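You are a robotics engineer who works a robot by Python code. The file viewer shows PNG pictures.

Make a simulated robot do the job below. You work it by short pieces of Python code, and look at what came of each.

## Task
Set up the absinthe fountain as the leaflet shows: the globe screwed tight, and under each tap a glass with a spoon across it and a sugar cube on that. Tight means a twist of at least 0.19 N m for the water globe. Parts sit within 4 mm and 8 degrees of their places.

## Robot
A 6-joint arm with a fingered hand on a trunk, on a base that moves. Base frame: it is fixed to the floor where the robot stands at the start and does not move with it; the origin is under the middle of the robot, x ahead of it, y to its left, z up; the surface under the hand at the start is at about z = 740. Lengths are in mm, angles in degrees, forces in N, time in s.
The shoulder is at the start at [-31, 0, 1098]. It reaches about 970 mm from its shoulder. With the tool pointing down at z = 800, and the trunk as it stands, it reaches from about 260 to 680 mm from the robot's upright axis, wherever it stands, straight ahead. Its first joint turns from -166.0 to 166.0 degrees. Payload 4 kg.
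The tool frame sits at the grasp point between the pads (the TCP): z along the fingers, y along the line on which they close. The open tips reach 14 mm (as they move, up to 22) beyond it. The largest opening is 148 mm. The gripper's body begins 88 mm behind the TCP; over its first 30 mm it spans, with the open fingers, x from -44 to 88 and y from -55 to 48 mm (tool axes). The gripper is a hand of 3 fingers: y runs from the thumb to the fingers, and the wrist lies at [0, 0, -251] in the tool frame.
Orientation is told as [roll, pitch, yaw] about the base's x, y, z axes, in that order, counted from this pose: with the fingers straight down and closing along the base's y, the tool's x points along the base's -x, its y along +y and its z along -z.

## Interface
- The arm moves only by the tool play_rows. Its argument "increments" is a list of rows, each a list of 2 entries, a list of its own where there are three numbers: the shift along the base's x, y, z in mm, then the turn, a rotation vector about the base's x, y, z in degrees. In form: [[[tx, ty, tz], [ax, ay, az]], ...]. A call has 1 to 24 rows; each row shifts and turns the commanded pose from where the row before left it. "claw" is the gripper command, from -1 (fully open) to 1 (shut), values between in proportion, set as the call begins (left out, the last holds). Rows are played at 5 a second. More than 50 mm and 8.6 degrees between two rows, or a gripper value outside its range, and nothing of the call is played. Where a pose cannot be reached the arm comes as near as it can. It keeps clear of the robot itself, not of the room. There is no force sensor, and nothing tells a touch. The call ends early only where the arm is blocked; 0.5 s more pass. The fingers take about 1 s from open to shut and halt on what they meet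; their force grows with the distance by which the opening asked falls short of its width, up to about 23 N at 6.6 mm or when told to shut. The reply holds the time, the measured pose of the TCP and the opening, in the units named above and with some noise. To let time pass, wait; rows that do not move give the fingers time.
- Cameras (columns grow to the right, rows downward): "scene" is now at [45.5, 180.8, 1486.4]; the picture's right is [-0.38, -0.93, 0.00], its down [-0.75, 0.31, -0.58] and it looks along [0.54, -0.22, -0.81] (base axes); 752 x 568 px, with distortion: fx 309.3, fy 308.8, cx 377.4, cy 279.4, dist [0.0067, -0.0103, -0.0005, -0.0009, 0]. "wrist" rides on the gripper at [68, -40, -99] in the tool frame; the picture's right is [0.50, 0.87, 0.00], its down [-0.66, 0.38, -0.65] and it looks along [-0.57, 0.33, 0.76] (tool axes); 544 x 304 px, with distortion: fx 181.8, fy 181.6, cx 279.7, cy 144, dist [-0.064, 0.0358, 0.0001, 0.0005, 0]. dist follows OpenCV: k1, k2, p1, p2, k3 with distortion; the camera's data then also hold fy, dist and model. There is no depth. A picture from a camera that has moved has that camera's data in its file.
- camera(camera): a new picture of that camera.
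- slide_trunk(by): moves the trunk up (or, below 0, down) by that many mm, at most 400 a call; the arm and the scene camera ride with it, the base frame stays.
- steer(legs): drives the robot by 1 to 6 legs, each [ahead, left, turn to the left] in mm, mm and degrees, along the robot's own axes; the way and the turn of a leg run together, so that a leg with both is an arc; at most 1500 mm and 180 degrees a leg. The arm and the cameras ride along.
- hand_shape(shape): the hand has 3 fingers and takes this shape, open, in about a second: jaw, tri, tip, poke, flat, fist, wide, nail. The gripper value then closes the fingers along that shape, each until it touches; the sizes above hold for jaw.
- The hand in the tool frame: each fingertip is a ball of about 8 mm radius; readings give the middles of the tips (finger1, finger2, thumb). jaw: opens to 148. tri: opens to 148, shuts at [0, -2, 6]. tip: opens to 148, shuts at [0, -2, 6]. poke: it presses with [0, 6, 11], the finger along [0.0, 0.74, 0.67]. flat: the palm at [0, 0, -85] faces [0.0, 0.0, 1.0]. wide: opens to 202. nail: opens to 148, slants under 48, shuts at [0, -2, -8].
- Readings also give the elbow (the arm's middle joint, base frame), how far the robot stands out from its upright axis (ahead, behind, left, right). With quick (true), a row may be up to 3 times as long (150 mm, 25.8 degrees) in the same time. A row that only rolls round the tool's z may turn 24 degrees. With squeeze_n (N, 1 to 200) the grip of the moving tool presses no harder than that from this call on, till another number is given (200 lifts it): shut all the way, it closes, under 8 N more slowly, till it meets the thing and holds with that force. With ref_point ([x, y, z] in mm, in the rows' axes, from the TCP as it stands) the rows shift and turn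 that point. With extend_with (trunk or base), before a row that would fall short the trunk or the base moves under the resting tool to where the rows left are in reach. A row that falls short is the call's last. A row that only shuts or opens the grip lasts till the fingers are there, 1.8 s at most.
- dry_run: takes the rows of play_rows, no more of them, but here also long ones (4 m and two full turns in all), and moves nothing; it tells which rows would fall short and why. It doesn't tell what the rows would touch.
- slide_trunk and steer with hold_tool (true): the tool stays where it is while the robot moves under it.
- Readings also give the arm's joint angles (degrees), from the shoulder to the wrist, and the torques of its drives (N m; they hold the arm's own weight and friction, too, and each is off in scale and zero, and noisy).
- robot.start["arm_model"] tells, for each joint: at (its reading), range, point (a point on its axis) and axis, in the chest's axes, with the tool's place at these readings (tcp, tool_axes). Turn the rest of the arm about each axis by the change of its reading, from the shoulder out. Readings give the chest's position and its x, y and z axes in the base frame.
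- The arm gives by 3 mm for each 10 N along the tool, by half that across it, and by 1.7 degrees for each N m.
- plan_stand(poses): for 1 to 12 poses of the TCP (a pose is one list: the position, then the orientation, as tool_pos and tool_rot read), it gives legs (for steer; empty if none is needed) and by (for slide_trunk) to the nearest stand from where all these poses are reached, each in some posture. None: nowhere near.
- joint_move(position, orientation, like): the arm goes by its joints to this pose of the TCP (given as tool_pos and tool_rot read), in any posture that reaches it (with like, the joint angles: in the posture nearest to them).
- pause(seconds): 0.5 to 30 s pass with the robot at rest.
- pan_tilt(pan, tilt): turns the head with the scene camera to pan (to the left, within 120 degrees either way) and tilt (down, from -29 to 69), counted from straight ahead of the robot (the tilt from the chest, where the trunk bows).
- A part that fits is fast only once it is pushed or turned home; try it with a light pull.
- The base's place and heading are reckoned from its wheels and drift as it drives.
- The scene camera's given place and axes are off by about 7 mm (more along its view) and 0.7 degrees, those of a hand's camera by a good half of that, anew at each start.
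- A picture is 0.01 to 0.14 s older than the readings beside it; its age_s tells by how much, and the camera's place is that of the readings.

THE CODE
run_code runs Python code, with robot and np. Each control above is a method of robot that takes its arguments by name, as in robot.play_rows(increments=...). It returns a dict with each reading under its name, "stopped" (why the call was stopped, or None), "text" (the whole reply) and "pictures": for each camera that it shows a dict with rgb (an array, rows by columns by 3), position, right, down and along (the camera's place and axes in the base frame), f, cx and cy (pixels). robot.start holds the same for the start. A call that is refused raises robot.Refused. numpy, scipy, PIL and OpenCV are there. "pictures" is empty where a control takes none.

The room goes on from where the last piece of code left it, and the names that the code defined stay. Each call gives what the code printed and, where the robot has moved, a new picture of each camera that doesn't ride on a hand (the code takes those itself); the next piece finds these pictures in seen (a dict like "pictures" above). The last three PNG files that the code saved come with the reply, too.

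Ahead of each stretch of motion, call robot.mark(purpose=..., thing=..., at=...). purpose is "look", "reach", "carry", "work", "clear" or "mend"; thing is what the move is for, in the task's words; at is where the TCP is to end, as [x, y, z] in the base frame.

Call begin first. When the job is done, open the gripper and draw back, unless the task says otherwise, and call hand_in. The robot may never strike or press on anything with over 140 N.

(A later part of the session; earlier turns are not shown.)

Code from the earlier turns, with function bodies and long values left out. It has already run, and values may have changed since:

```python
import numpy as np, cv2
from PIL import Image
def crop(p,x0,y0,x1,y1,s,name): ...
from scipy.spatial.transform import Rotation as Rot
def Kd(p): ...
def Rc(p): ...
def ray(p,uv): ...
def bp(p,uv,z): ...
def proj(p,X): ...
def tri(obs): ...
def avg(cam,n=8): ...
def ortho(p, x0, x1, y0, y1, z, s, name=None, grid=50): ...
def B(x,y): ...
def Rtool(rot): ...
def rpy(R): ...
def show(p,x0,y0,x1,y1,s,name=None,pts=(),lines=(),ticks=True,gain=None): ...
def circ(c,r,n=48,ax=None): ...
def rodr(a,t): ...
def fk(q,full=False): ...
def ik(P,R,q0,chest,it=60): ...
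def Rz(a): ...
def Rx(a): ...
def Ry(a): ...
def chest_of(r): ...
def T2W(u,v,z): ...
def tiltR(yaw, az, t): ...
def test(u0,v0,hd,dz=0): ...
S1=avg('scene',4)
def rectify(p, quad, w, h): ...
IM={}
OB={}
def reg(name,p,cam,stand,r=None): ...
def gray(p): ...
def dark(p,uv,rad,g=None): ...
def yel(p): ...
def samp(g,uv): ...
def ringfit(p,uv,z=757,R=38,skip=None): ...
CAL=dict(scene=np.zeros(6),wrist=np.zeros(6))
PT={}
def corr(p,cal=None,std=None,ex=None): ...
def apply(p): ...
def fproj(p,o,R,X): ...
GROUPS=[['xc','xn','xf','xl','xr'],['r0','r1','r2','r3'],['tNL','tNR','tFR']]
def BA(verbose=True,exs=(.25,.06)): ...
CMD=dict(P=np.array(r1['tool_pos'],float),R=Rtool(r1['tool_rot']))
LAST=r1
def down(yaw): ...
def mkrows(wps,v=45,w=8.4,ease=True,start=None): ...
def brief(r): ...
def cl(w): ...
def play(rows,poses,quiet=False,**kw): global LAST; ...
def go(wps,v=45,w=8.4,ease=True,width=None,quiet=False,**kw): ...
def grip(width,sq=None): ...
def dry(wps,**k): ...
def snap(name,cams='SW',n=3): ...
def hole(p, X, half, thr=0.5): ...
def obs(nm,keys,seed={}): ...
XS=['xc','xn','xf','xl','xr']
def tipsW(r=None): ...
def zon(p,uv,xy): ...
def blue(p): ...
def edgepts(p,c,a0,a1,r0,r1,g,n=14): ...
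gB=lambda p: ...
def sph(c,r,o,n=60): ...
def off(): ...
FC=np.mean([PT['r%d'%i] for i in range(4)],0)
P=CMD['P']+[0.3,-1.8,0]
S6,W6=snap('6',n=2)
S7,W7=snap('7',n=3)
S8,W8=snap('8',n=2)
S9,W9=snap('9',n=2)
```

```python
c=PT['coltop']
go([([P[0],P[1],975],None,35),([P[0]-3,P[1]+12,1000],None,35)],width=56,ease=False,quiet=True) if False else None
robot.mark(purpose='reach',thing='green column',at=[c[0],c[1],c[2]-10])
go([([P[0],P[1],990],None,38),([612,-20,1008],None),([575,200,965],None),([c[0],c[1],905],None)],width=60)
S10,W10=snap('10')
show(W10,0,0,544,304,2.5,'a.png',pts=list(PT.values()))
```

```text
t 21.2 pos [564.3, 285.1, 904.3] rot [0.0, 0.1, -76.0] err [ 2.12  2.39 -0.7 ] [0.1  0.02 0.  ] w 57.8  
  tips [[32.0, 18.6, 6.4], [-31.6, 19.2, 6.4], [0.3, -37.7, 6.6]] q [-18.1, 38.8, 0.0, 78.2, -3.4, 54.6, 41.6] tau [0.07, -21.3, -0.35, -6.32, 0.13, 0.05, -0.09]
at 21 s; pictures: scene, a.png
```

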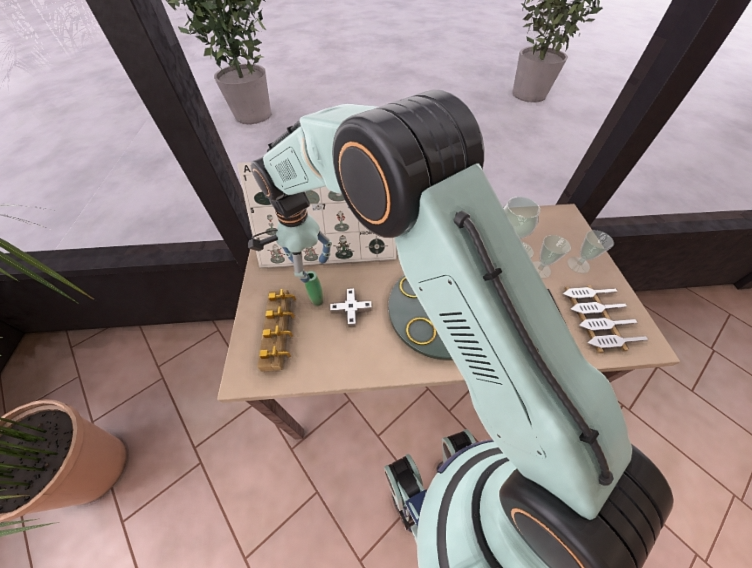

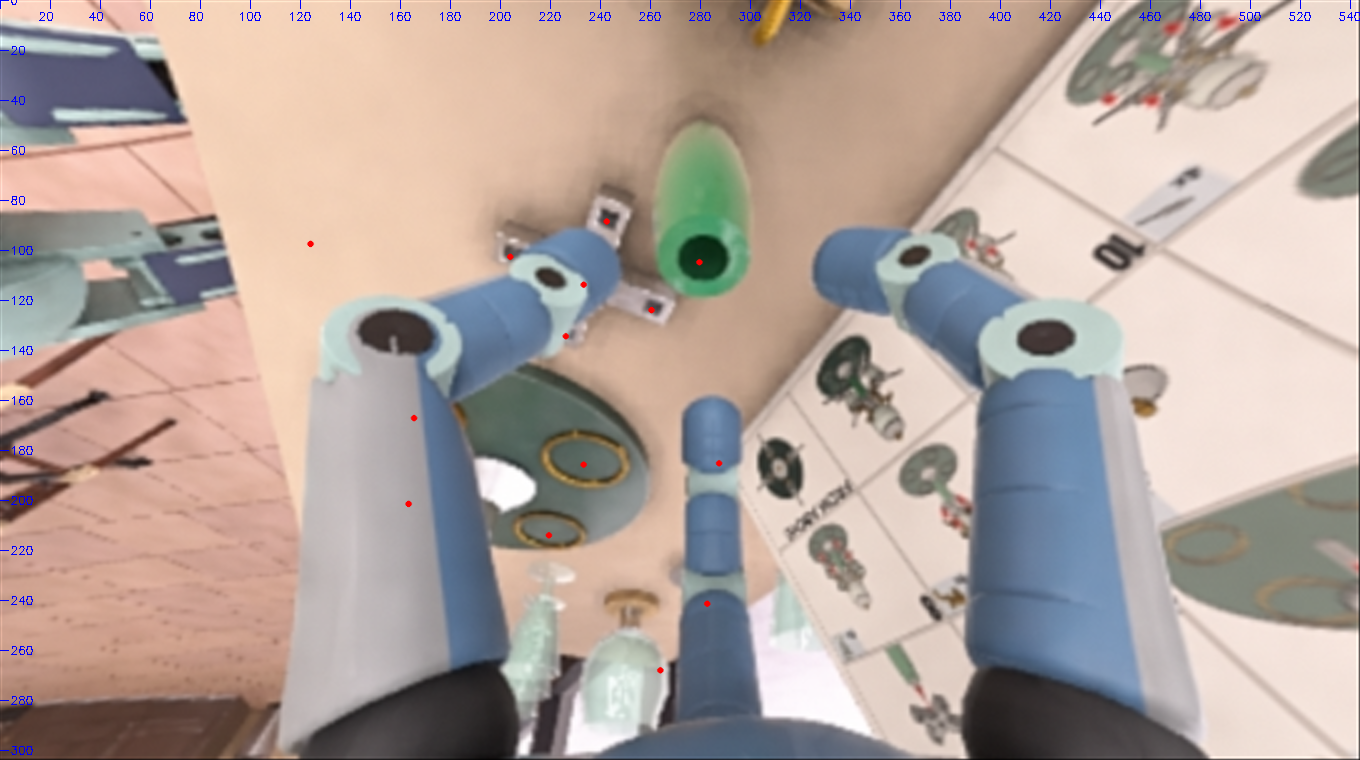

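```python
for n,p in IM.items():
    if p['cam']=='wrist':
        o,R=p['nom'];tp_,R_=p['tool'];print(n,(o-tp_)@R_,(R_.T@R).ravel().round(3),p['age_s'])
print(robot.camera(camera='wrist')['text'])
obs('W10',['coltop','xl','xf','r0'],dict(coltop=(281,103)))
obs('W9',['r0','r2','r3']);obs('W6',['r0','r2'])
BA()
```

```text
W0 [ 67.87 -38.05 -98.83] [ 0.5  -0.66 -0.57  0.87  0.38  0.33 -0.   -0.65  0.76] 0.123
W1 [ 66.28 -39.5  -99.  ] [ 0.5  -0.65 -0.56  0.86  0.38  0.33  0.   -0.65  0.76] 0.113
W2 [ 66.89 -39.18 -99.77] [ 0.5  -0.66 -0.57  0.87  0.38  0.32  0.   -0.65  0.76] 0.115
W3 [ 68.75 -38.55 -98.7 ] [ 0.5  -0.66 -0.57  0.87  0.38  0.33 -0.   -0.65  0.76] 0.128
W4 [ 68.57 -38.29 -99.18] [ 0.5  -0.66 -0.56  0.86  0.38  0.33 -0.   -0.65  0.76] 0.114
W5 [ 67.84 -39.55 -97.78] [ 0.5  -0.65 -0.57  0.86  0.38  0.33  0.   -0.66  0.76] 0.138
W6 [ 68.71 -38.44 -97.93] [ 0.5  -0.66 -0.57  0.86  0.38  0.33  0.   -0.65  0.76] 0.114
W7 [ 67.84 -39.65 -98.86] [ 0.5  -0.65 -0.57  0.87  0.38  0.33 -0.   -0.66  0.76] 0.127
W8 [ 68.54 -38.34 -99.26] [ 0.5  -0.66 -0.57  0.87  0.38  0.33  0.   -0.66  0.76] 0.139
W9 [ 68.52 -38.48 -99.33] [ 0.5  -0.65 -0.57  0.87  0.38  0.33  0.   -0.66  0.76] 0.136
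W10 [ 68.03 -37.81 -97.98] [ 0.5  -0.65 -0.57  0.86  0.38  0.33 -0.   -0.66  0.76] 0.125
taken
W10 coltop (array([281.04, 103.22]), np.float64(234.30089215469795))
W10 xl (array([243.41,  87.39]), np.float64(97.14309615531887))
W10 xf (array([261.16, 122.54]), np.float64(95.96834822939215))
W10 r0 (array([234.08, 184.38]), np.float64(34.96521520976739), 57, np.float64(0.41547776600220804))
W9 r0 (array([367.02,  41.86]), np.float64(35.99639659624092), 47, np.float64(0.14457974812607063))
W9 r2 (array([212.19,  97.32]), np.float64(35.52471404587334), 41, np.float64(0.24826380546285326))
W9 r3 (array([303.23, 132.88]), np.float64(35.897312491112245), 26, np.float64(0.29200528484500227))
W6 r0 (array([344.43,  28.52]), np.float64(35.86630915085949), 46, np.float64(0.1271103474529636))
W6 r2 (array([227.68,  73.1 ]), np.float64(35.3791050341459), 51, np.float64(0.17598198723029404))
S0 rms 0.26 {}
W0 rms 0.30 {}
S1 rms 0.29 {}
W1 rms 0.47 {}
W2 rms 0.21 {}
W3 rms 0.28 {'xr': (-0.9, 0.1)}
S5 rms 0.06 {}
W5 rms 0.31 {}
W6 rms 0.16 {}
W9 rms 0.12 {}
W10 rms 0.21 {}
cal {'scene': array([-11.05,   4.37,  -7.51,   0.5 ,  -0.55,  -0.48]), 'wrist': array([-4.28,  0.24,  0.66, -0.37, -0.05, -0.01])} sd [3.26 3.02 2.52 0.19 0.22 0.11 0.83 1.67 1.96 0.13 0.15 0.09] std {0: array([-4.53,  6.68,  0.49]), 1: array([0., 0., 0.])}
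xc [560.5  183.04 760.52] [0.6  0.6  2.49]
xn [517.44 168.73 760.53] [0.56 0.56 2.49]
xf [603.07 197.63 760.52] [0.6  0.62 2.49]
xl [546.06 226.17 760.53] [0.54 0.56 2.49]
xr [575.06 140.81 760.51] [0.6  0.57 2.49]
conetop [438.7  130.07 796.07] [0.47 0.53 2.45]
coltop [562.51 283.94 861.67] [0.62 0.64 2.48]
r0 [665.89  29.26 761.68] [0.59 0.51 2.57]
r1 [531.49 -16.29 761.74] [0.6  0.59 2.57]
r2 [ 577.19 -150.72  761.72] [0.59 0.72 2.57]
r3 [ 711.61 -105.27  761.73] [0.89 0.79 2.58]
tNL [249.43 412.57 738.73] [1.52 2.63 3.14]
tFR [1187.13 -475.09  738.73] [7.32 4.78 3.15]
lBL [627.52 496.37 747.76] [3.63 3.98 5.85]
lBR [763.86 101.18 748.38] [4.44 1.61 5.96]
lTL [ 765.8   540.74 1010.72] [3.67 3.53 3.66]
lTR [ 903.2   147.23 1007.95] [8.42 2.12 4.29]
knob [931.66 -84.03 780.5 ] [5.32 2.36 4.15]
h5 [ 621.32  -59.56 1037.36] [1.8  1.48 3.41]
at 21 s; pictures: none, as the robot has not moved
```

```python
Ws=[p for p in IM.values() if p['cam']=='wrist']
MT=np.mean([(p['nom'][0]-p['tool'][0])@p['tool'][1] for p in Ws],0)
MR=Rot.from_matrix([p['tool'][1].T@p['nom'][1] for p in Ws]).mean().as_matrix()
def toolW(p):
    o,R=p['nom'];Rt=R@MR.T;return o-Rt@MT,Rt
def offW(p): return toolW(p)[0]-CMD['P']
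print(MT,offW(W10),off())
c=PT['coltop']
tgt=np.array([c[0],c[1],c[2]-15])-down(-76)@[-0.6,1.0,0]
o_=(offW(W10)+off())/2
go([(tgt-o_*[.8,.8,.5],None)],v=25)
Wt=snap('11','W',1);print(offW(Wt),toolW(Wt)[0]-tgt)
show(Wt,200,50,370,200,6,'a.png',lines=[circ(c,8.5),circ(c,16)])
```

```text
[ 67.99 -38.71 -98.78] [ 3.14  2.69 -1.44] [ 2.12  2.39 -0.7 ]
t 22.4 pos [559.9, 284.0, 845.8] rot [0.1, 0.2, -76.0] err [ 0.6   1.75 -1.4 ] [ 0.22 -0.05 -0.  ] w 57.8  
  tips [[32.0, 18.6, 6.4], [-31.6, 19.2, 6.4], [0.3, -37.7, 6.6]] q [-17.9, 43.5, 0.0, 79.9, -3.6, 48.1, 41.9] tau [-0.29, -22.15, -0.11, -5.57, 0.02, -0.01, -0.05]
[ 1.7   1.48 -1.97] [-0.4  -0.56 -1.44]
at 22 s; pictures: scene, a.png
```

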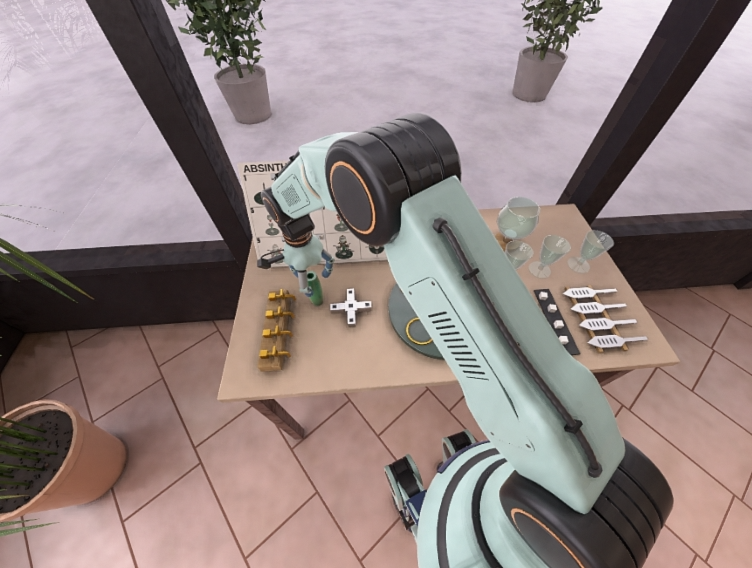

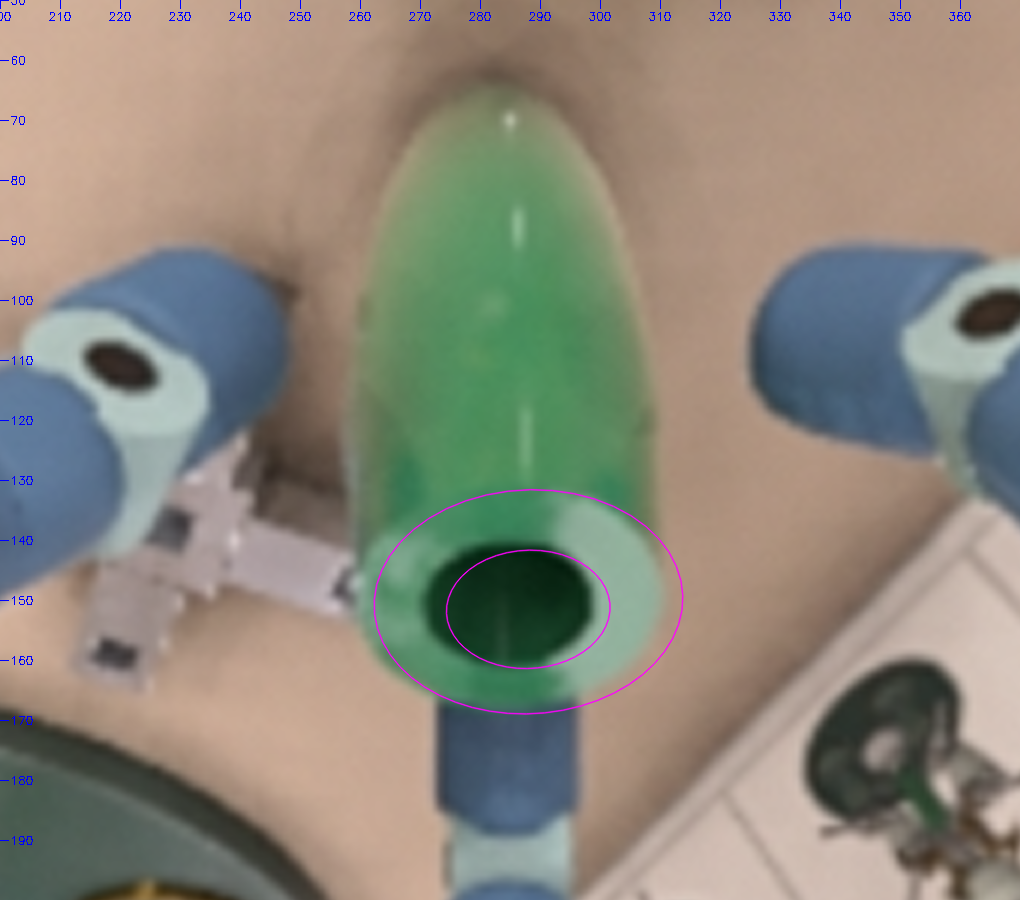

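```python
go([(CMD['P']+[-.8,-.8,0],None)],ease=False,width=0,squeeze_n=20)
grip(0) if LAST['width']>45 else None
W12=snap('12','W',2)
show(W12,200,50,370,200,5,'a.png')
print(LAST['text'])
```

```text
t 23.1 pos [559.4, 282.9, 845.5] rot [0.1, 0.2, -75.9] err [ 0.9   1.45 -1.7 ] [ 0.22 -0.05  0.1 ] w 42.5  
  tips [[25.2, 15.0, 5.9], [-26.5, 15.3, 6.1], [-0.3, -30.3, 6.0]] q [-18.1, 43.2, 0.0, 80.4, -3.6, 47.9, 42.0] tau [-0.08, -21.96, -0.11, -6.07, 0.11, 0.11, -0.11]
clock: 23.1
tool_pos: [559.4, 282.9, 845.5]
tool_rot: [0.1, 0.2, -75.9]
width: 42.5
shape: jaw
fingertips: [[25.2, 15.0, 5.9], [-26.5, 15.3, 6.1], [-0.3, -30.3, 6.0]]
joint angles: [-18.1, 43.2, 0.0, 80.4, -3.6, 47.9, 42.0]
joint torques: [-0.08, -21.96, -0.11, -6.07, 0.11, 0.11, -0.11]
elbow: [403.7, 51.3, 1300.5]
joints allow a turn about the tool's z of: [130.0, -210.0]
trunk travel left (down, up): [-250.0, 67.0]
robot x, y, heading: [231.5, -183.1, 35.6]
stands out: [600.0, 293.0, 353.0, 260.0]
chest position: [179.2, -216.8, 1102.6]
chest axes: [[0.8019, 0.5772, -0.1542], [-0.5842, 0.8116, 0.0], [0.1251, 0.0901, 0.988]]
head pan, tilt: [-22.2, 54.4]
at 23 s; pictures: scene, a.png
```

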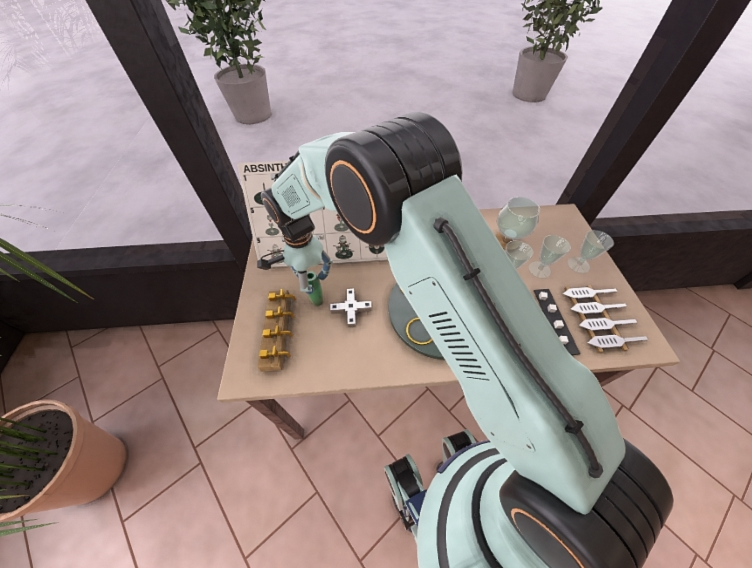

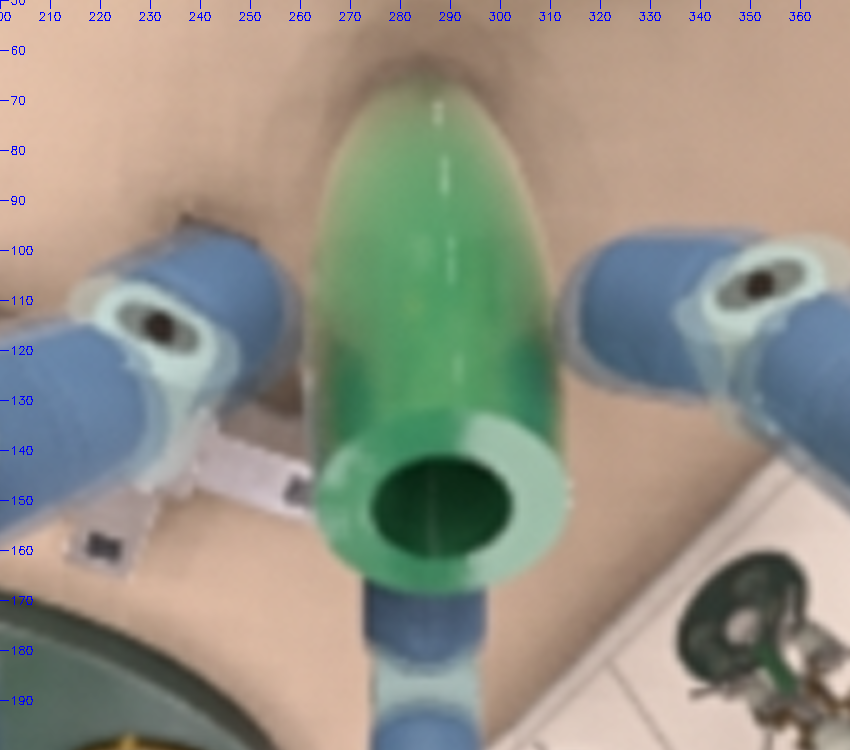

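```python
grip(0)
FC=np.mean([PT['r%d'%i] for i in range(4)],0);print(FC)
robot.mark(purpose='carry',thing='green column onto the rod',at=[FC[0],FC[1],920])
P=CMD['P'].copy()
go([(P+[0,0,45],None,30),([580,180,1040],None),([608,10,1095],None),([619.8,-60.6,1095],None,30)])
S13,W13=snap('13')
show(W13,200,10,370,180,6,'a.png',lines=[circ([*FC[:2],z],r_) for z,r_ in ((762,40),(814,16),(968,4))])
show(S13,425,185,505,300,9,'b.png',lines=[circ([*FC[:2],z],r_) for z,r_ in ((968,4),(990,16),(1110,8.5))])
```

```text
t 24.1 pos [559.7, 283.0, 845.4] rot [0.1, 0.2, -76.0] err [ 1.2   1.55 -1.8 ] [ 0.22 -0.05 -0.  ] w 29.9  
  tips [[20.2, 10.8, 5.7], [-19.7, 10.9, 5.6], [0.0, -22.0, 5.4]] q [-18.0, 43.2, 0.0, 80.4, -3.6, 47.9, 42.0] tau [-0.17, -21.67, -0.31, -6.0, 0.02, 0.14, -0.05]
[621.55 -60.76 761.72]
t 27.2 pos [620.4, -60.7, 1094.4] rot [0.1, 0.3, -75.9] err [ 0.6 -0.1 -0.6] [ 0.32 -0.02  0.1 ] w 29.9  
  tips [[20.2, 10.8, 5.7], [-19.7, 10.9, 5.6], [0.1, -22.3, 4.9]] q [19.2, 2.6, 0.0, 103.9, 3.4, 65.0, 1.2] tau [0.77, -12.96, -0.38, -7.75, 0.03, 0.11, -0.03]
at 27 s; pictures: scene, a.png, b.png
```

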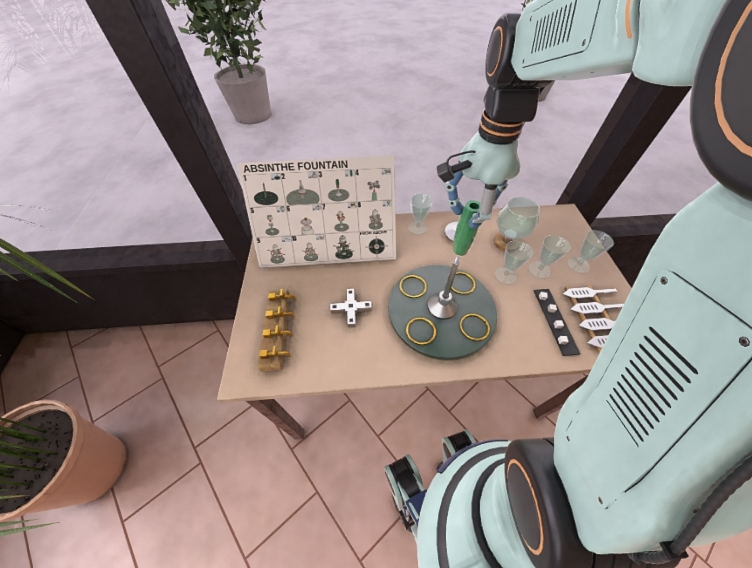

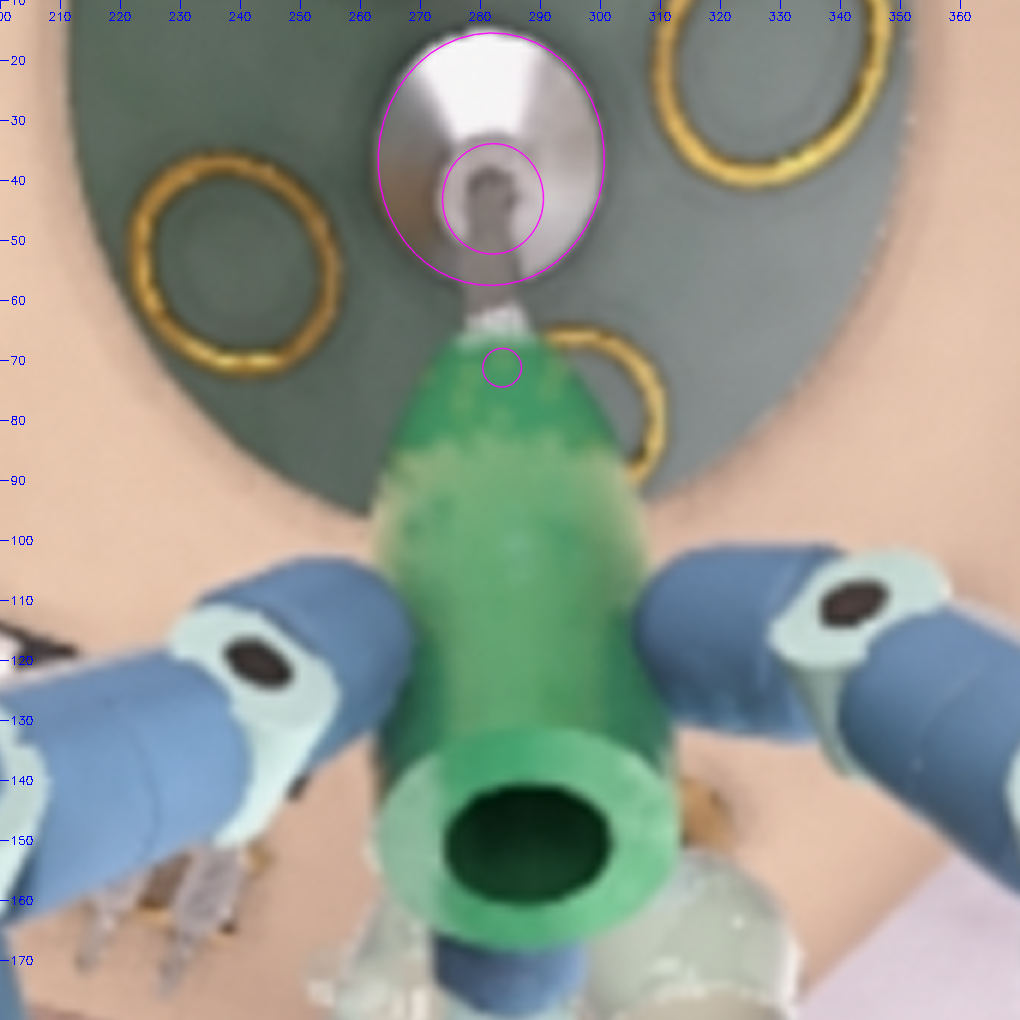

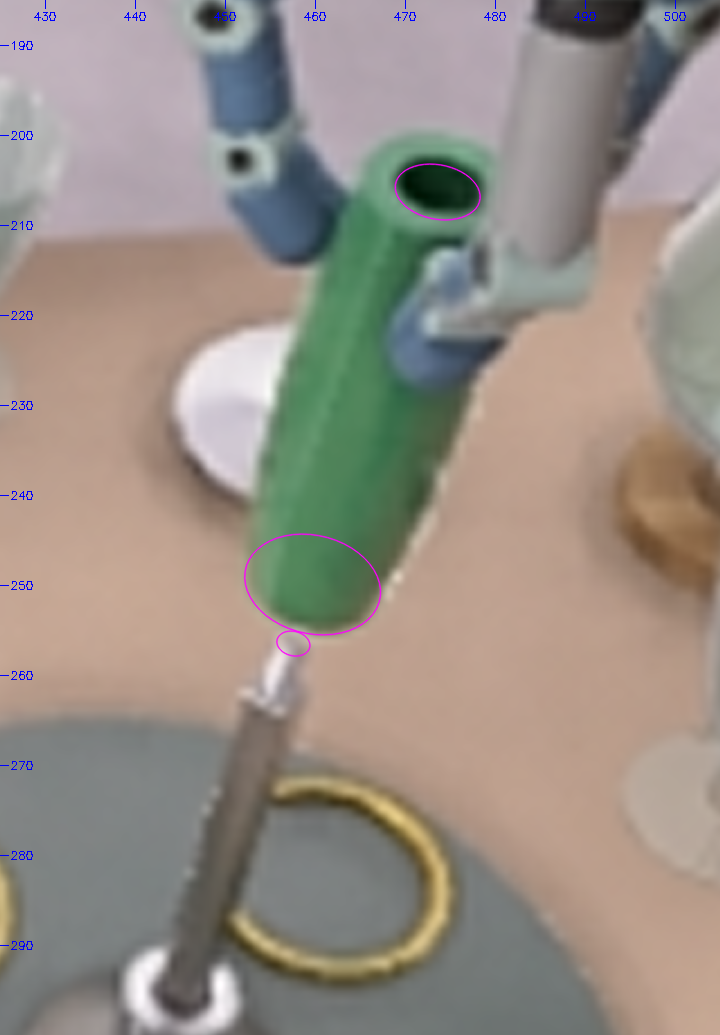

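```python
P=CMD['P']+[0,-.2,0]
go([([P[0],P[1],1080],None,15),([P[0],P[1],1047],None,9)],ease=False)
Wt=snap('14','W',1)
h0=dark(W13,(288,151),17);h1=dark(Wt,(288,151),17);print(h0,h1)
if abs(off()[2])<2.5 and np.linalg.norm(h1-h0)<1.5:
    go([([P[0]-.5,P[1],935],None,25),([P[0]-.5,P[1],918.5],None,8)])
S15,W15=snap('15',n=2);print(dark(W15,(288,151),17))
show(W15,200,10,370,220,5,'a.png')
show(S15,410,225,490,325,9,'b.png',lines=[circ([*FC[:2],z],r_) for z,r_ in ((814,16),(935,16))])
```

```text
t 28.6 pos [620.6, -61.7, 1047.0] rot [0.1, -0.1, -75.9] err [ 0.8 -0.9  0. ] [-0.07 -0.12  0.1 ] w 29.9  
  tips [[20.2, 10.8, 5.7], [-20.5, 11.7, 5.9], [0.1, -22.3, 4.9]] q [18.6, 5.6, 0.0, 108.5, 3.2, 57.5, 1.5] tau [0.92, -13.97, -0.4, -6.92, 0.04, -0.04, -0.1]
[287.71 150.58] [287.71 150.5 ]
t 30.5 pos [620.3, -60.0, 919.3] rot [0.1, -0.1, -75.9] err [1.  0.8 0.8] [-0.07 -0.12  0.1 ] w 29.9  
  tips [[20.2, 10.8, 5.7], [-20.5, 11.7, 5.9], [0.1, -22.3, 4.9]] q [17.7, 17.2, 0.0, 116.4, 4.2, 37.9, 0.9] tau [0.89, -15.15, -0.37, -5.3, 0.04, -0.08, -0.14]
[288.38 143.62]
at 31 s; pictures: scene, a.png, b.png
```

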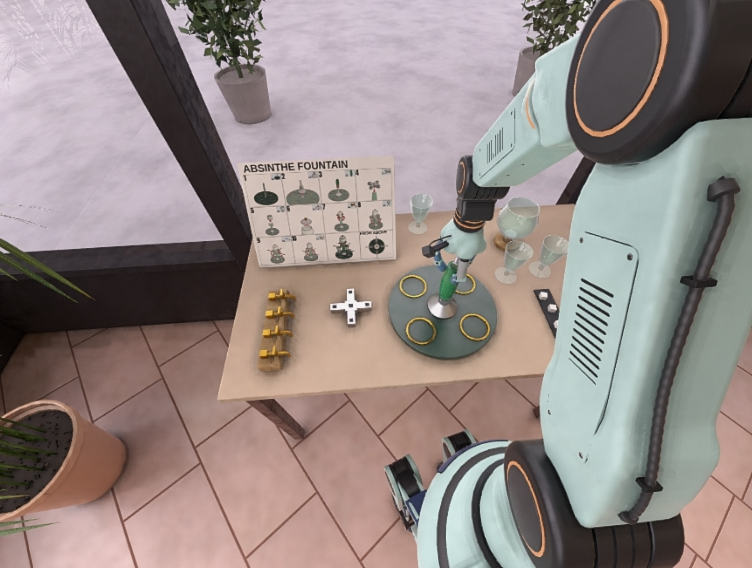

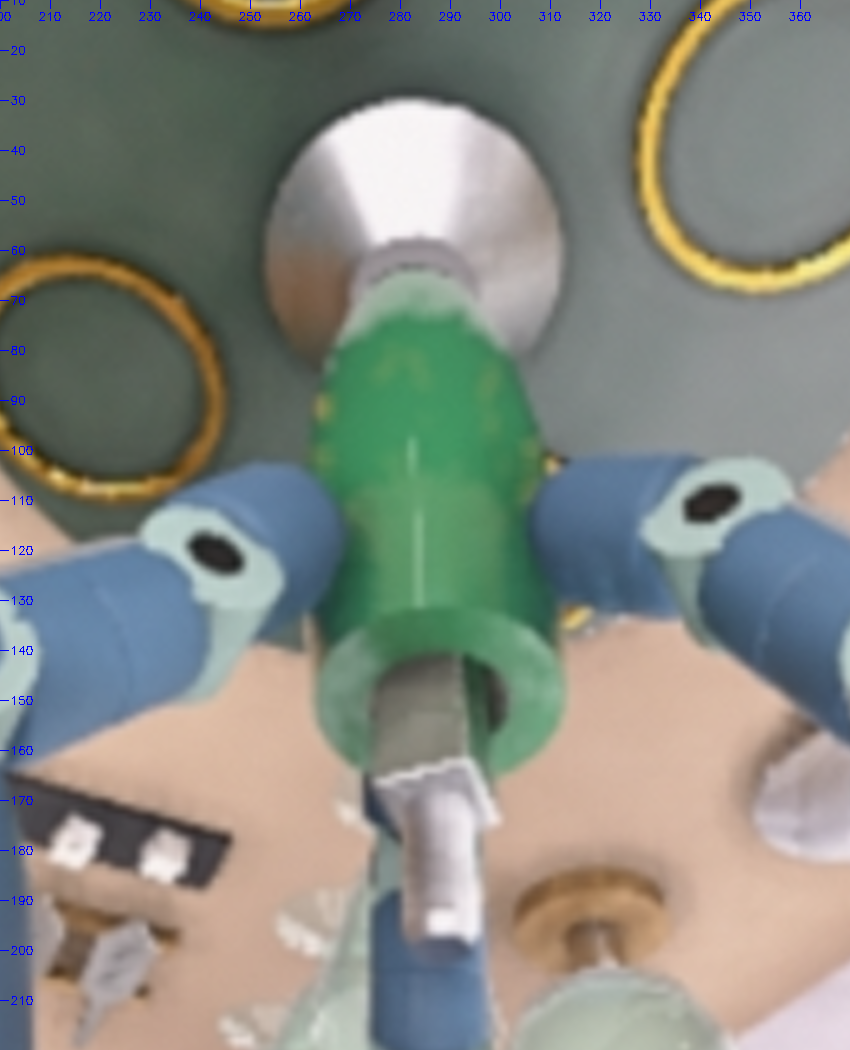

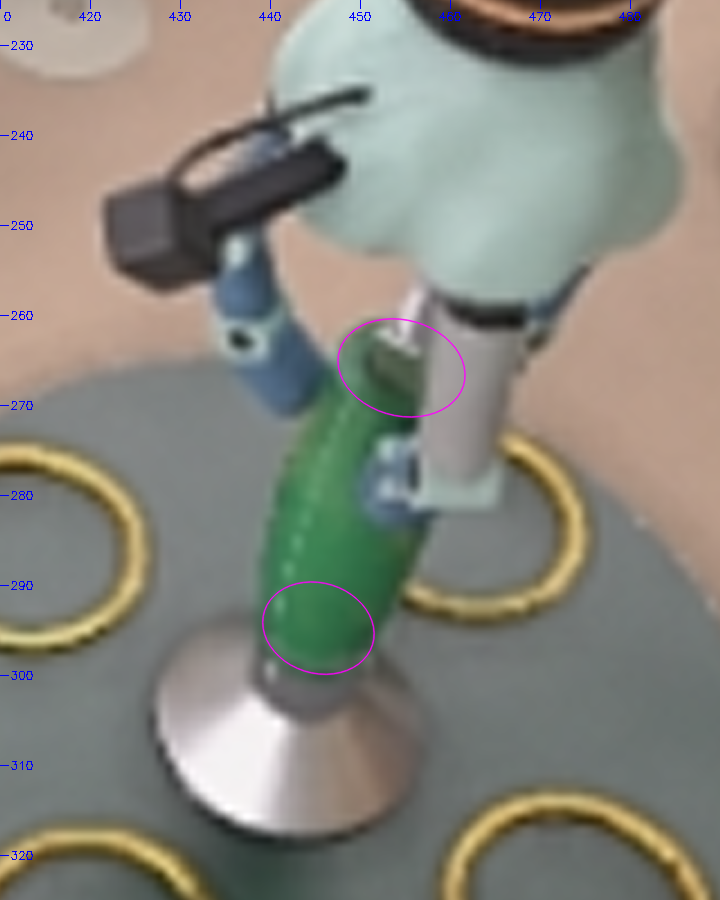

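```python
q=bp(W15,[(274.7,166.3),(293.3,161.8),(299.5,174)],950);print(q,np.degrees(np.arctan2(*(q[1]-q[0])[1::-1])),np.linalg.norm(q[1]-q[0]),np.degrees(np.arctan2(*(q[2]-q[1])[1::-1])))
def ang(v): return np.degrees(np.arctan2(v[1],v[0]))
ax=(ang(PT['xf']-PT['xn'])+ang(PT['xl']-PT['xr'])-90)/2;ar=(ang(PT['r0']-PT['r2'])+ang(PT['r3']-PT['r1'])+90)/2;print(ax,ar)
XC=np.mean([PT[k] for k in XS],0);Rg=down(ax-90)
tg=XC-Rg@[0,10,0];tg[2]=759;print(tg)
robot.mark(purpose='clear',thing='green column',at=[P[0],P[1],1000])
grip(52)
robot.mark(purpose='reach',thing='cross (tap holder)',at=list(tg))
P=CMD['P'].copy()
go([([P[0],P[1],990],None,38),([610,-25,1003],None),([570,110,930],Rg),([tg[0]-1.5,tg[1]-1.5,805],Rg)],width=112)
S16,W16=snap('16')
show(W16,100,0,470,230,3.6,'a.png',pts=[PT[k] for k in XS])
show(S16,410,225,490,325,9,'b.png',lines=[circ([*FC[:2],z],r_) for z,r_ in ((814,16),(935,16))])
```

```text
[[612.72 -60.89 950.  ]
 [617.38 -51.4  950.  ]
 [627.34 -55.88 950.  ]] 63.81947429918705 10.57197213309373 -24.23907739419214
18.70667809407579 63.73769772502092
[550.96 180.07 759.  ]
t 31.5 pos [620.4, -60.0, 919.3] rot [0.1, -0.1, -75.9] err [1.1 0.8 0.8] [-0.07 -0.12  0.1 ] w 52.5  
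  tips [[30.0, 16.6, 5.8], [-29.8, 16.6, 6.2], [-0.3, -34.1, 6.3]] q [17.7, 17.2, 0.0, 116.3, 4.2, 37.9, 0.9] tau [1.14, -14.42, -0.64, -5.4, 0.03, 0.11, -0.08]
t 34.2 pos [551.9, 179.5, 806.2] rot [-0.2, 0.1, -71.4] err [2.44 0.93 1.2 ] [ 0.03  0.22 -0.11] w 109.4  
  tips [[54.8, 31.3, 6.4], [-54.6, 31.8, 6.3], [-0.1, -63.8, 6.2]] q [-11.7, 37.9, 0.0, 101.1, -3.1, 32.5, 31.3] tau [0.56, -19.09, -0.46, -4.44, 0.04, 0.01, -0.16]
at 34 s; pictures: scene, a.png, b.png
```

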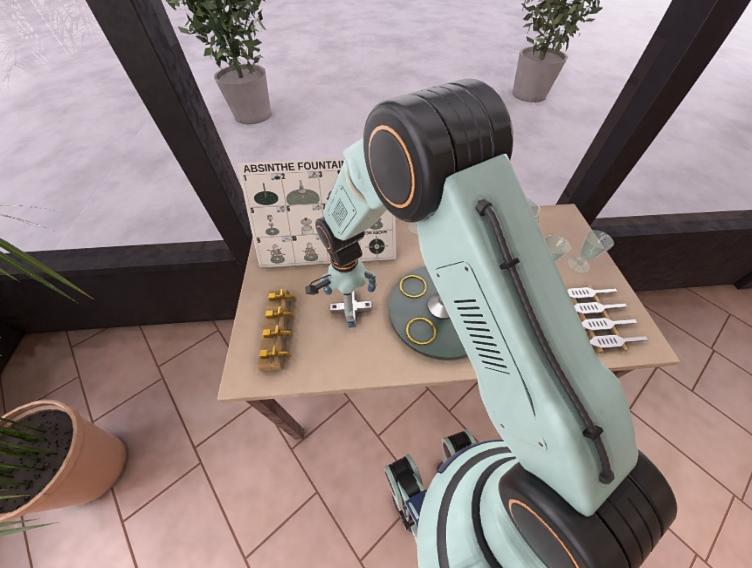

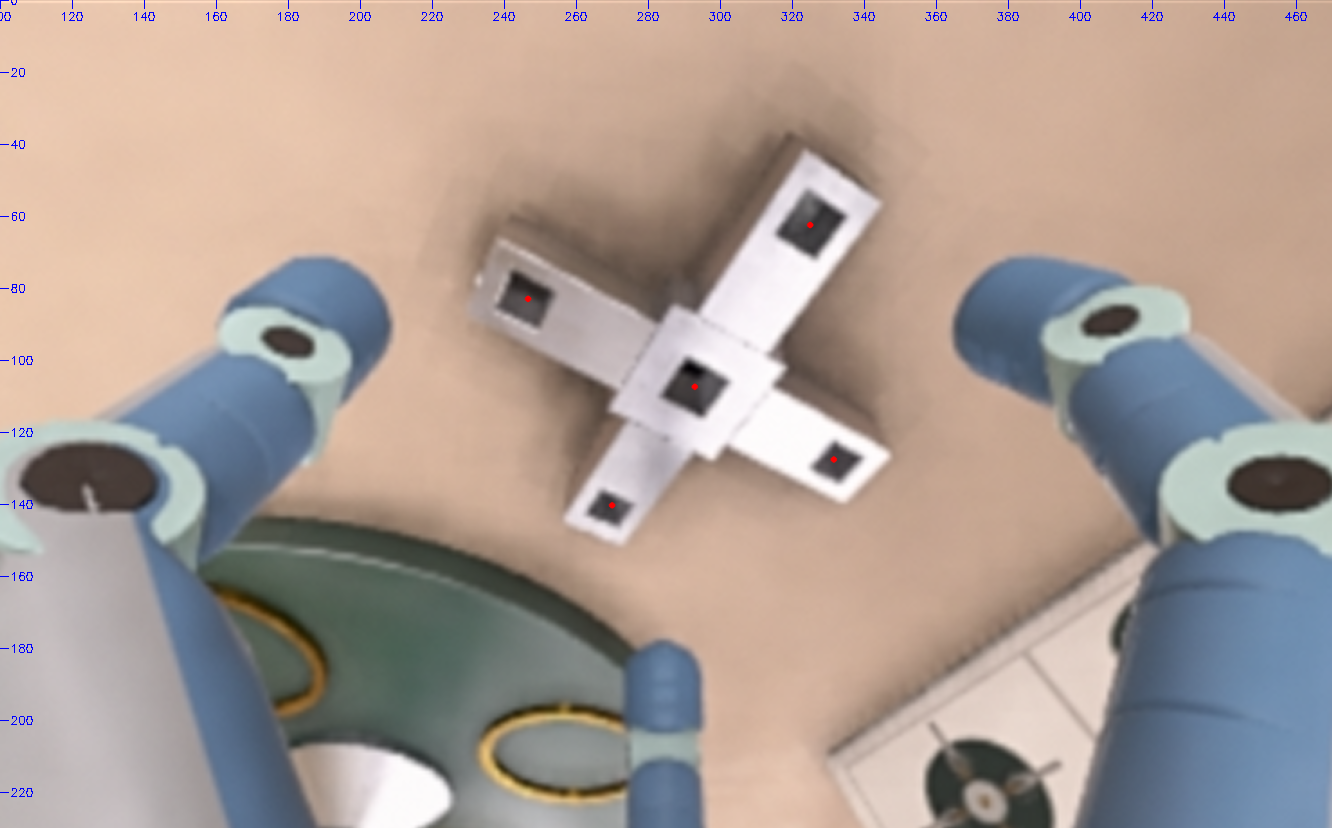

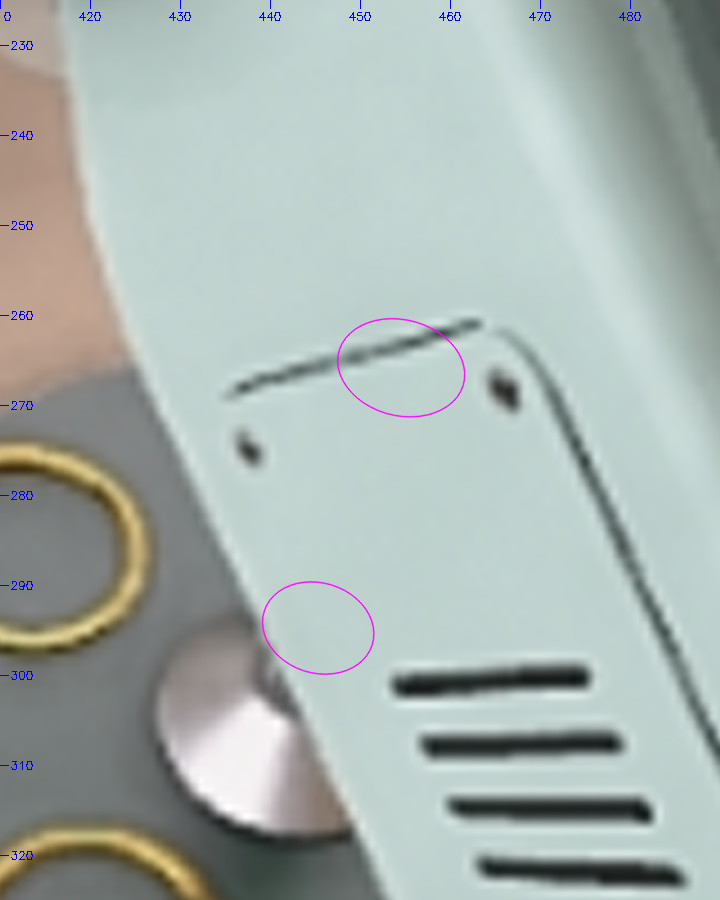

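```python
def orthoL(p,c,az,a0,a1,b0,b1,s,name=None,grid=10,lines=(),e1=None,e2=None):
    # plane through c; picture right = e1 (azimuth az), up = e2
    e1=Rz(az)[:,0] if e1 is None else np.array(e1,float);e2=Rz(az)[:,1] if e2 is None else np.array(e2,float)
    a=np.arange(a0,a1,1/s);b=np.arange(b1,b0,-1/s);A,Bq=np.meshgrid(a,b)
    P=np.array(c,float)+A[...,None]*e1+Bq[...,None]*e2
    uv=fproj(p,p['position'],Rc(p),P).astype(np.float32)
    im=cv2.remap(p['rgb'],uv[...,0],uv[...,1],cv2.INTER_CUBIC)
    if grid:
        for x in np.arange(np.ceil(a0/grid)*grid,a1,grid):
            cc=int(round((x-a0)*s));cv2.putText(im,str(int(x)),(cc-8,12),0,.35,(0,0,255),1)
            for y in np.arange(np.ceil(b0/grid)*grid,b1,grid):
                cv2.drawMarker(im,(cc,int(round((b1-y)*s))),(255,0,0),cv2.MARKER_CROSS,5,1)
        for y in np.arange(np.ceil(b0/grid)*grid,b1,grid): cv2.putText(im,str(int(y)),(2,int(round((b1-y)*s))+4),0,.35,(0,0,255),1)
    for L in lines:
        cv2.polylines(im,[np.array([[(x-a0)*s*16,(b1-y)*s*16] for x,y in L],np.int32)],False,(255,0,255),1,cv2.LINE_AA,4)
    if name: Image.fromarray(im).save(name)
    return im
obs('W16',XS+['r0'])
OB['W16']['lBR']=((330,209),1)
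GROUPS[0]=['xn','xf','xl','xr']
BA(False,exs=(.5,.06));print(CAL,[PT[k] for k in XS])
XC=np.mean([PT[k] for k in XS[1:]],0)
orthoL(W16,XC,ax,-70,70,-70,70,7,'a.png')
lb=PT['lBR'];e1=PT['lBR']-PT['lBL'];e1/=np.linalg.norm(e1);e2=PT['lTR']-PT['lBR']+PT['lTL']-PT['lBL'];e2-=e1*(e1@e2);e2/=np.linalg.norm(e2);LE=(lb,e1,e2)
orthoL(W16,lb,0,-230,10,-10,190,5,'b.png',grid=0,e1=e1,e2=e2)
orthoL(W10,lb,0,-420,10,-10,300,3,'c.png',grid=0,e1=e1,e2=e2)
```

```text
W16 xc (array([292.52, 107.74]), np.float64(147.66165806821706))
W16 xn (array([246.04,  82.82]), np.float64(102.23256900370656))
W16 xf (array([332.32, 128.43]), np.float64(104.13842818065427))
W16 xl (array([325.12,  62.52]), np.float64(113.50861863393864))
W16 xr (array([269.2 , 141.22]), np.float64(102.72097250000255))
W16 r0 (array([257.81, 210.96]), np.float64(35.90038427548464), 44, np.float64(0.5380290251124864))
{'scene': array([-10.62,   4.2 ,  -6.24,   0.47,  -0.59,  -0.48]), 'wrist': array([-4.63,  0.02,  1.24, -0.34,  0.03,  0.  ])} [array([559.97, 182.77, 761.03]), array([517.08, 168.68, 760.83]), array([602.91, 197.55, 760.86]), array([545.75, 225.85, 760.83]), array([574.59, 140.49, 760.88])]
at 34 s; pictures: a.png, b.png, c.png
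```

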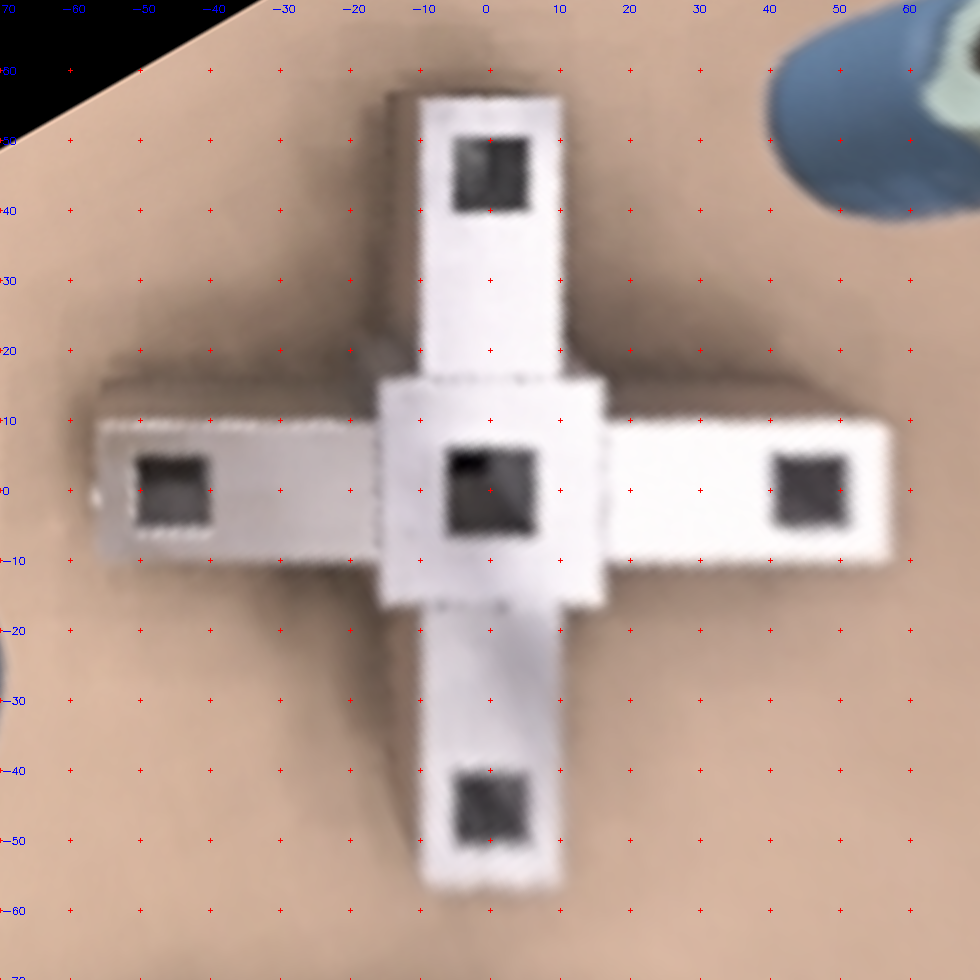

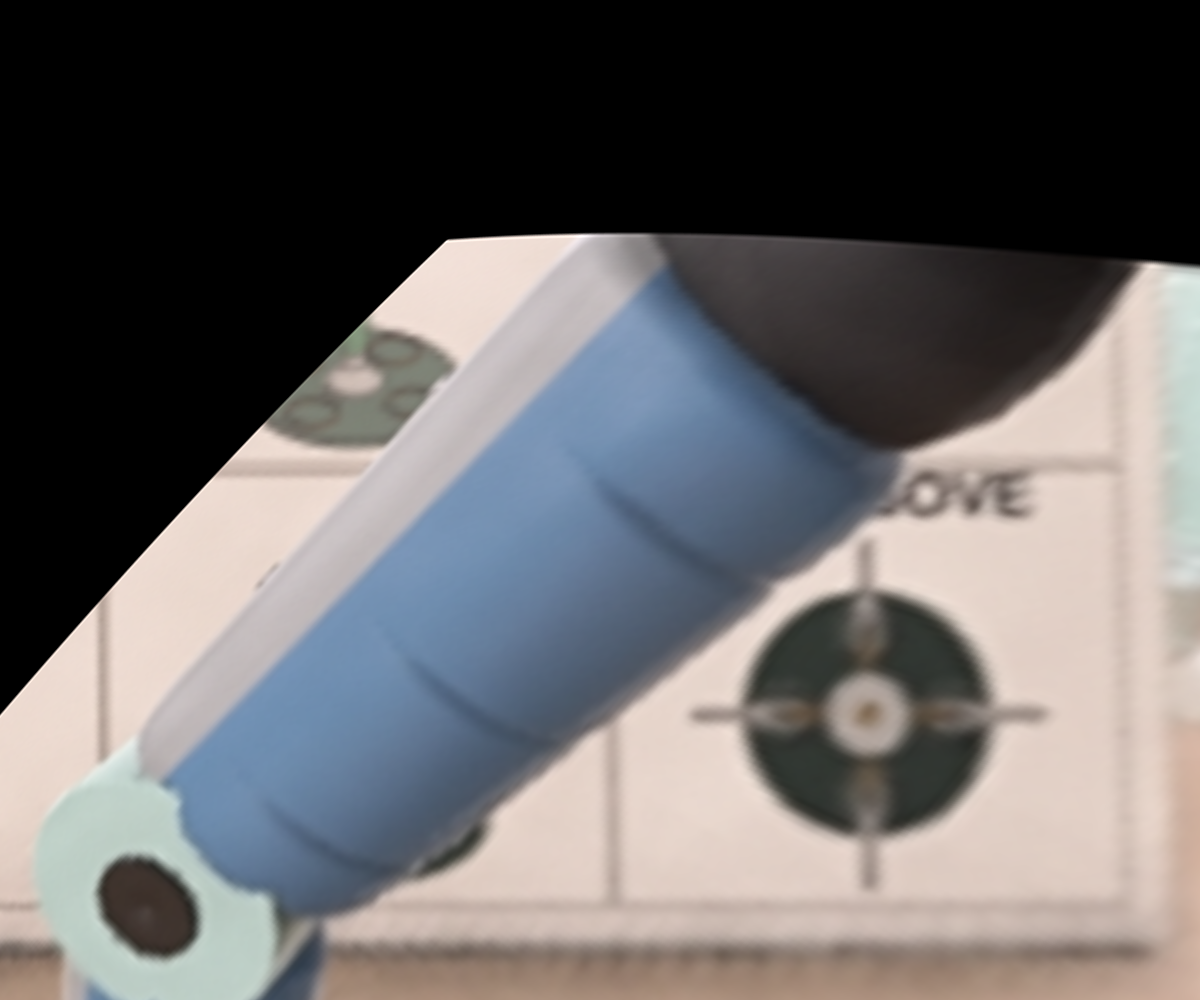

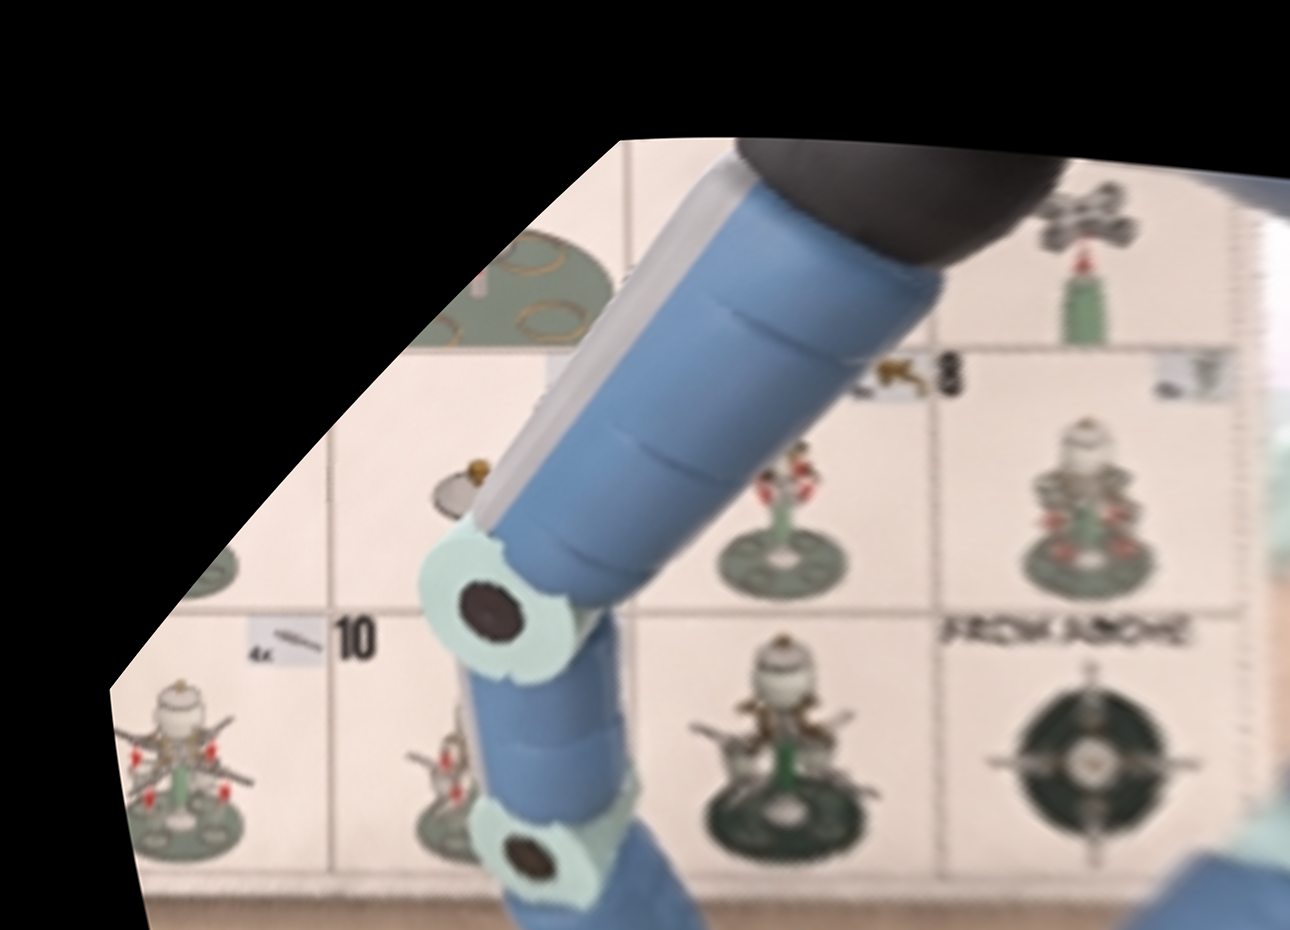

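```python
tg=XC-Rg@[0,10,0];tg[2]=759.5
o_=(offW(W16)+off())/2;print(o_)
go([(tg-o_*[.7,.7,0],None)],v=22)
grip(0,12)
W17=snap('17','W',2)
show(W17,100,0,470,230,3.6,'a.png',pts=[PT[k] for k in XS])
```

```text
[2.24 1.44 1.52]
t 35.4 pos [550.2, 179.8, 758.7] rot [-0.2, 0.1, -71.4] err [ 1.16  0.88 -0.8 ] [ 0.03  0.22 -0.11] w 109.4  
  tips [[54.8, 31.3, 6.4], [-54.6, 31.8, 6.3], [-0.1, -63.8, 6.2]] q [-11.6, 43.6, 0.0, 99.8, -3.4, 28.0, 31.7] tau [-0.2, -19.6, -0.89, -4.24, -0.03, -0.02, -0.05]
t 36.9 pos [550.3, 179.8, 759.0] rot [-0.2, 0.1, -71.4] err [ 1.26  0.88 -0.5 ] [ 0.03  0.22 -0.11] w 89.5  
  tips [[44.1, 24.9, 5.9], [-41.1, 23.6, 6.9], [-0.6, -56.5, 6.2]] q [-11.6, 43.5, 0.0, 99.9, -3.4, 27.9, 31.6] tau [-0.36, -19.19, -0.33, -3.85, 0.07, 0.08, -0.05]
at 37 s; pictures: scene, a.png
```

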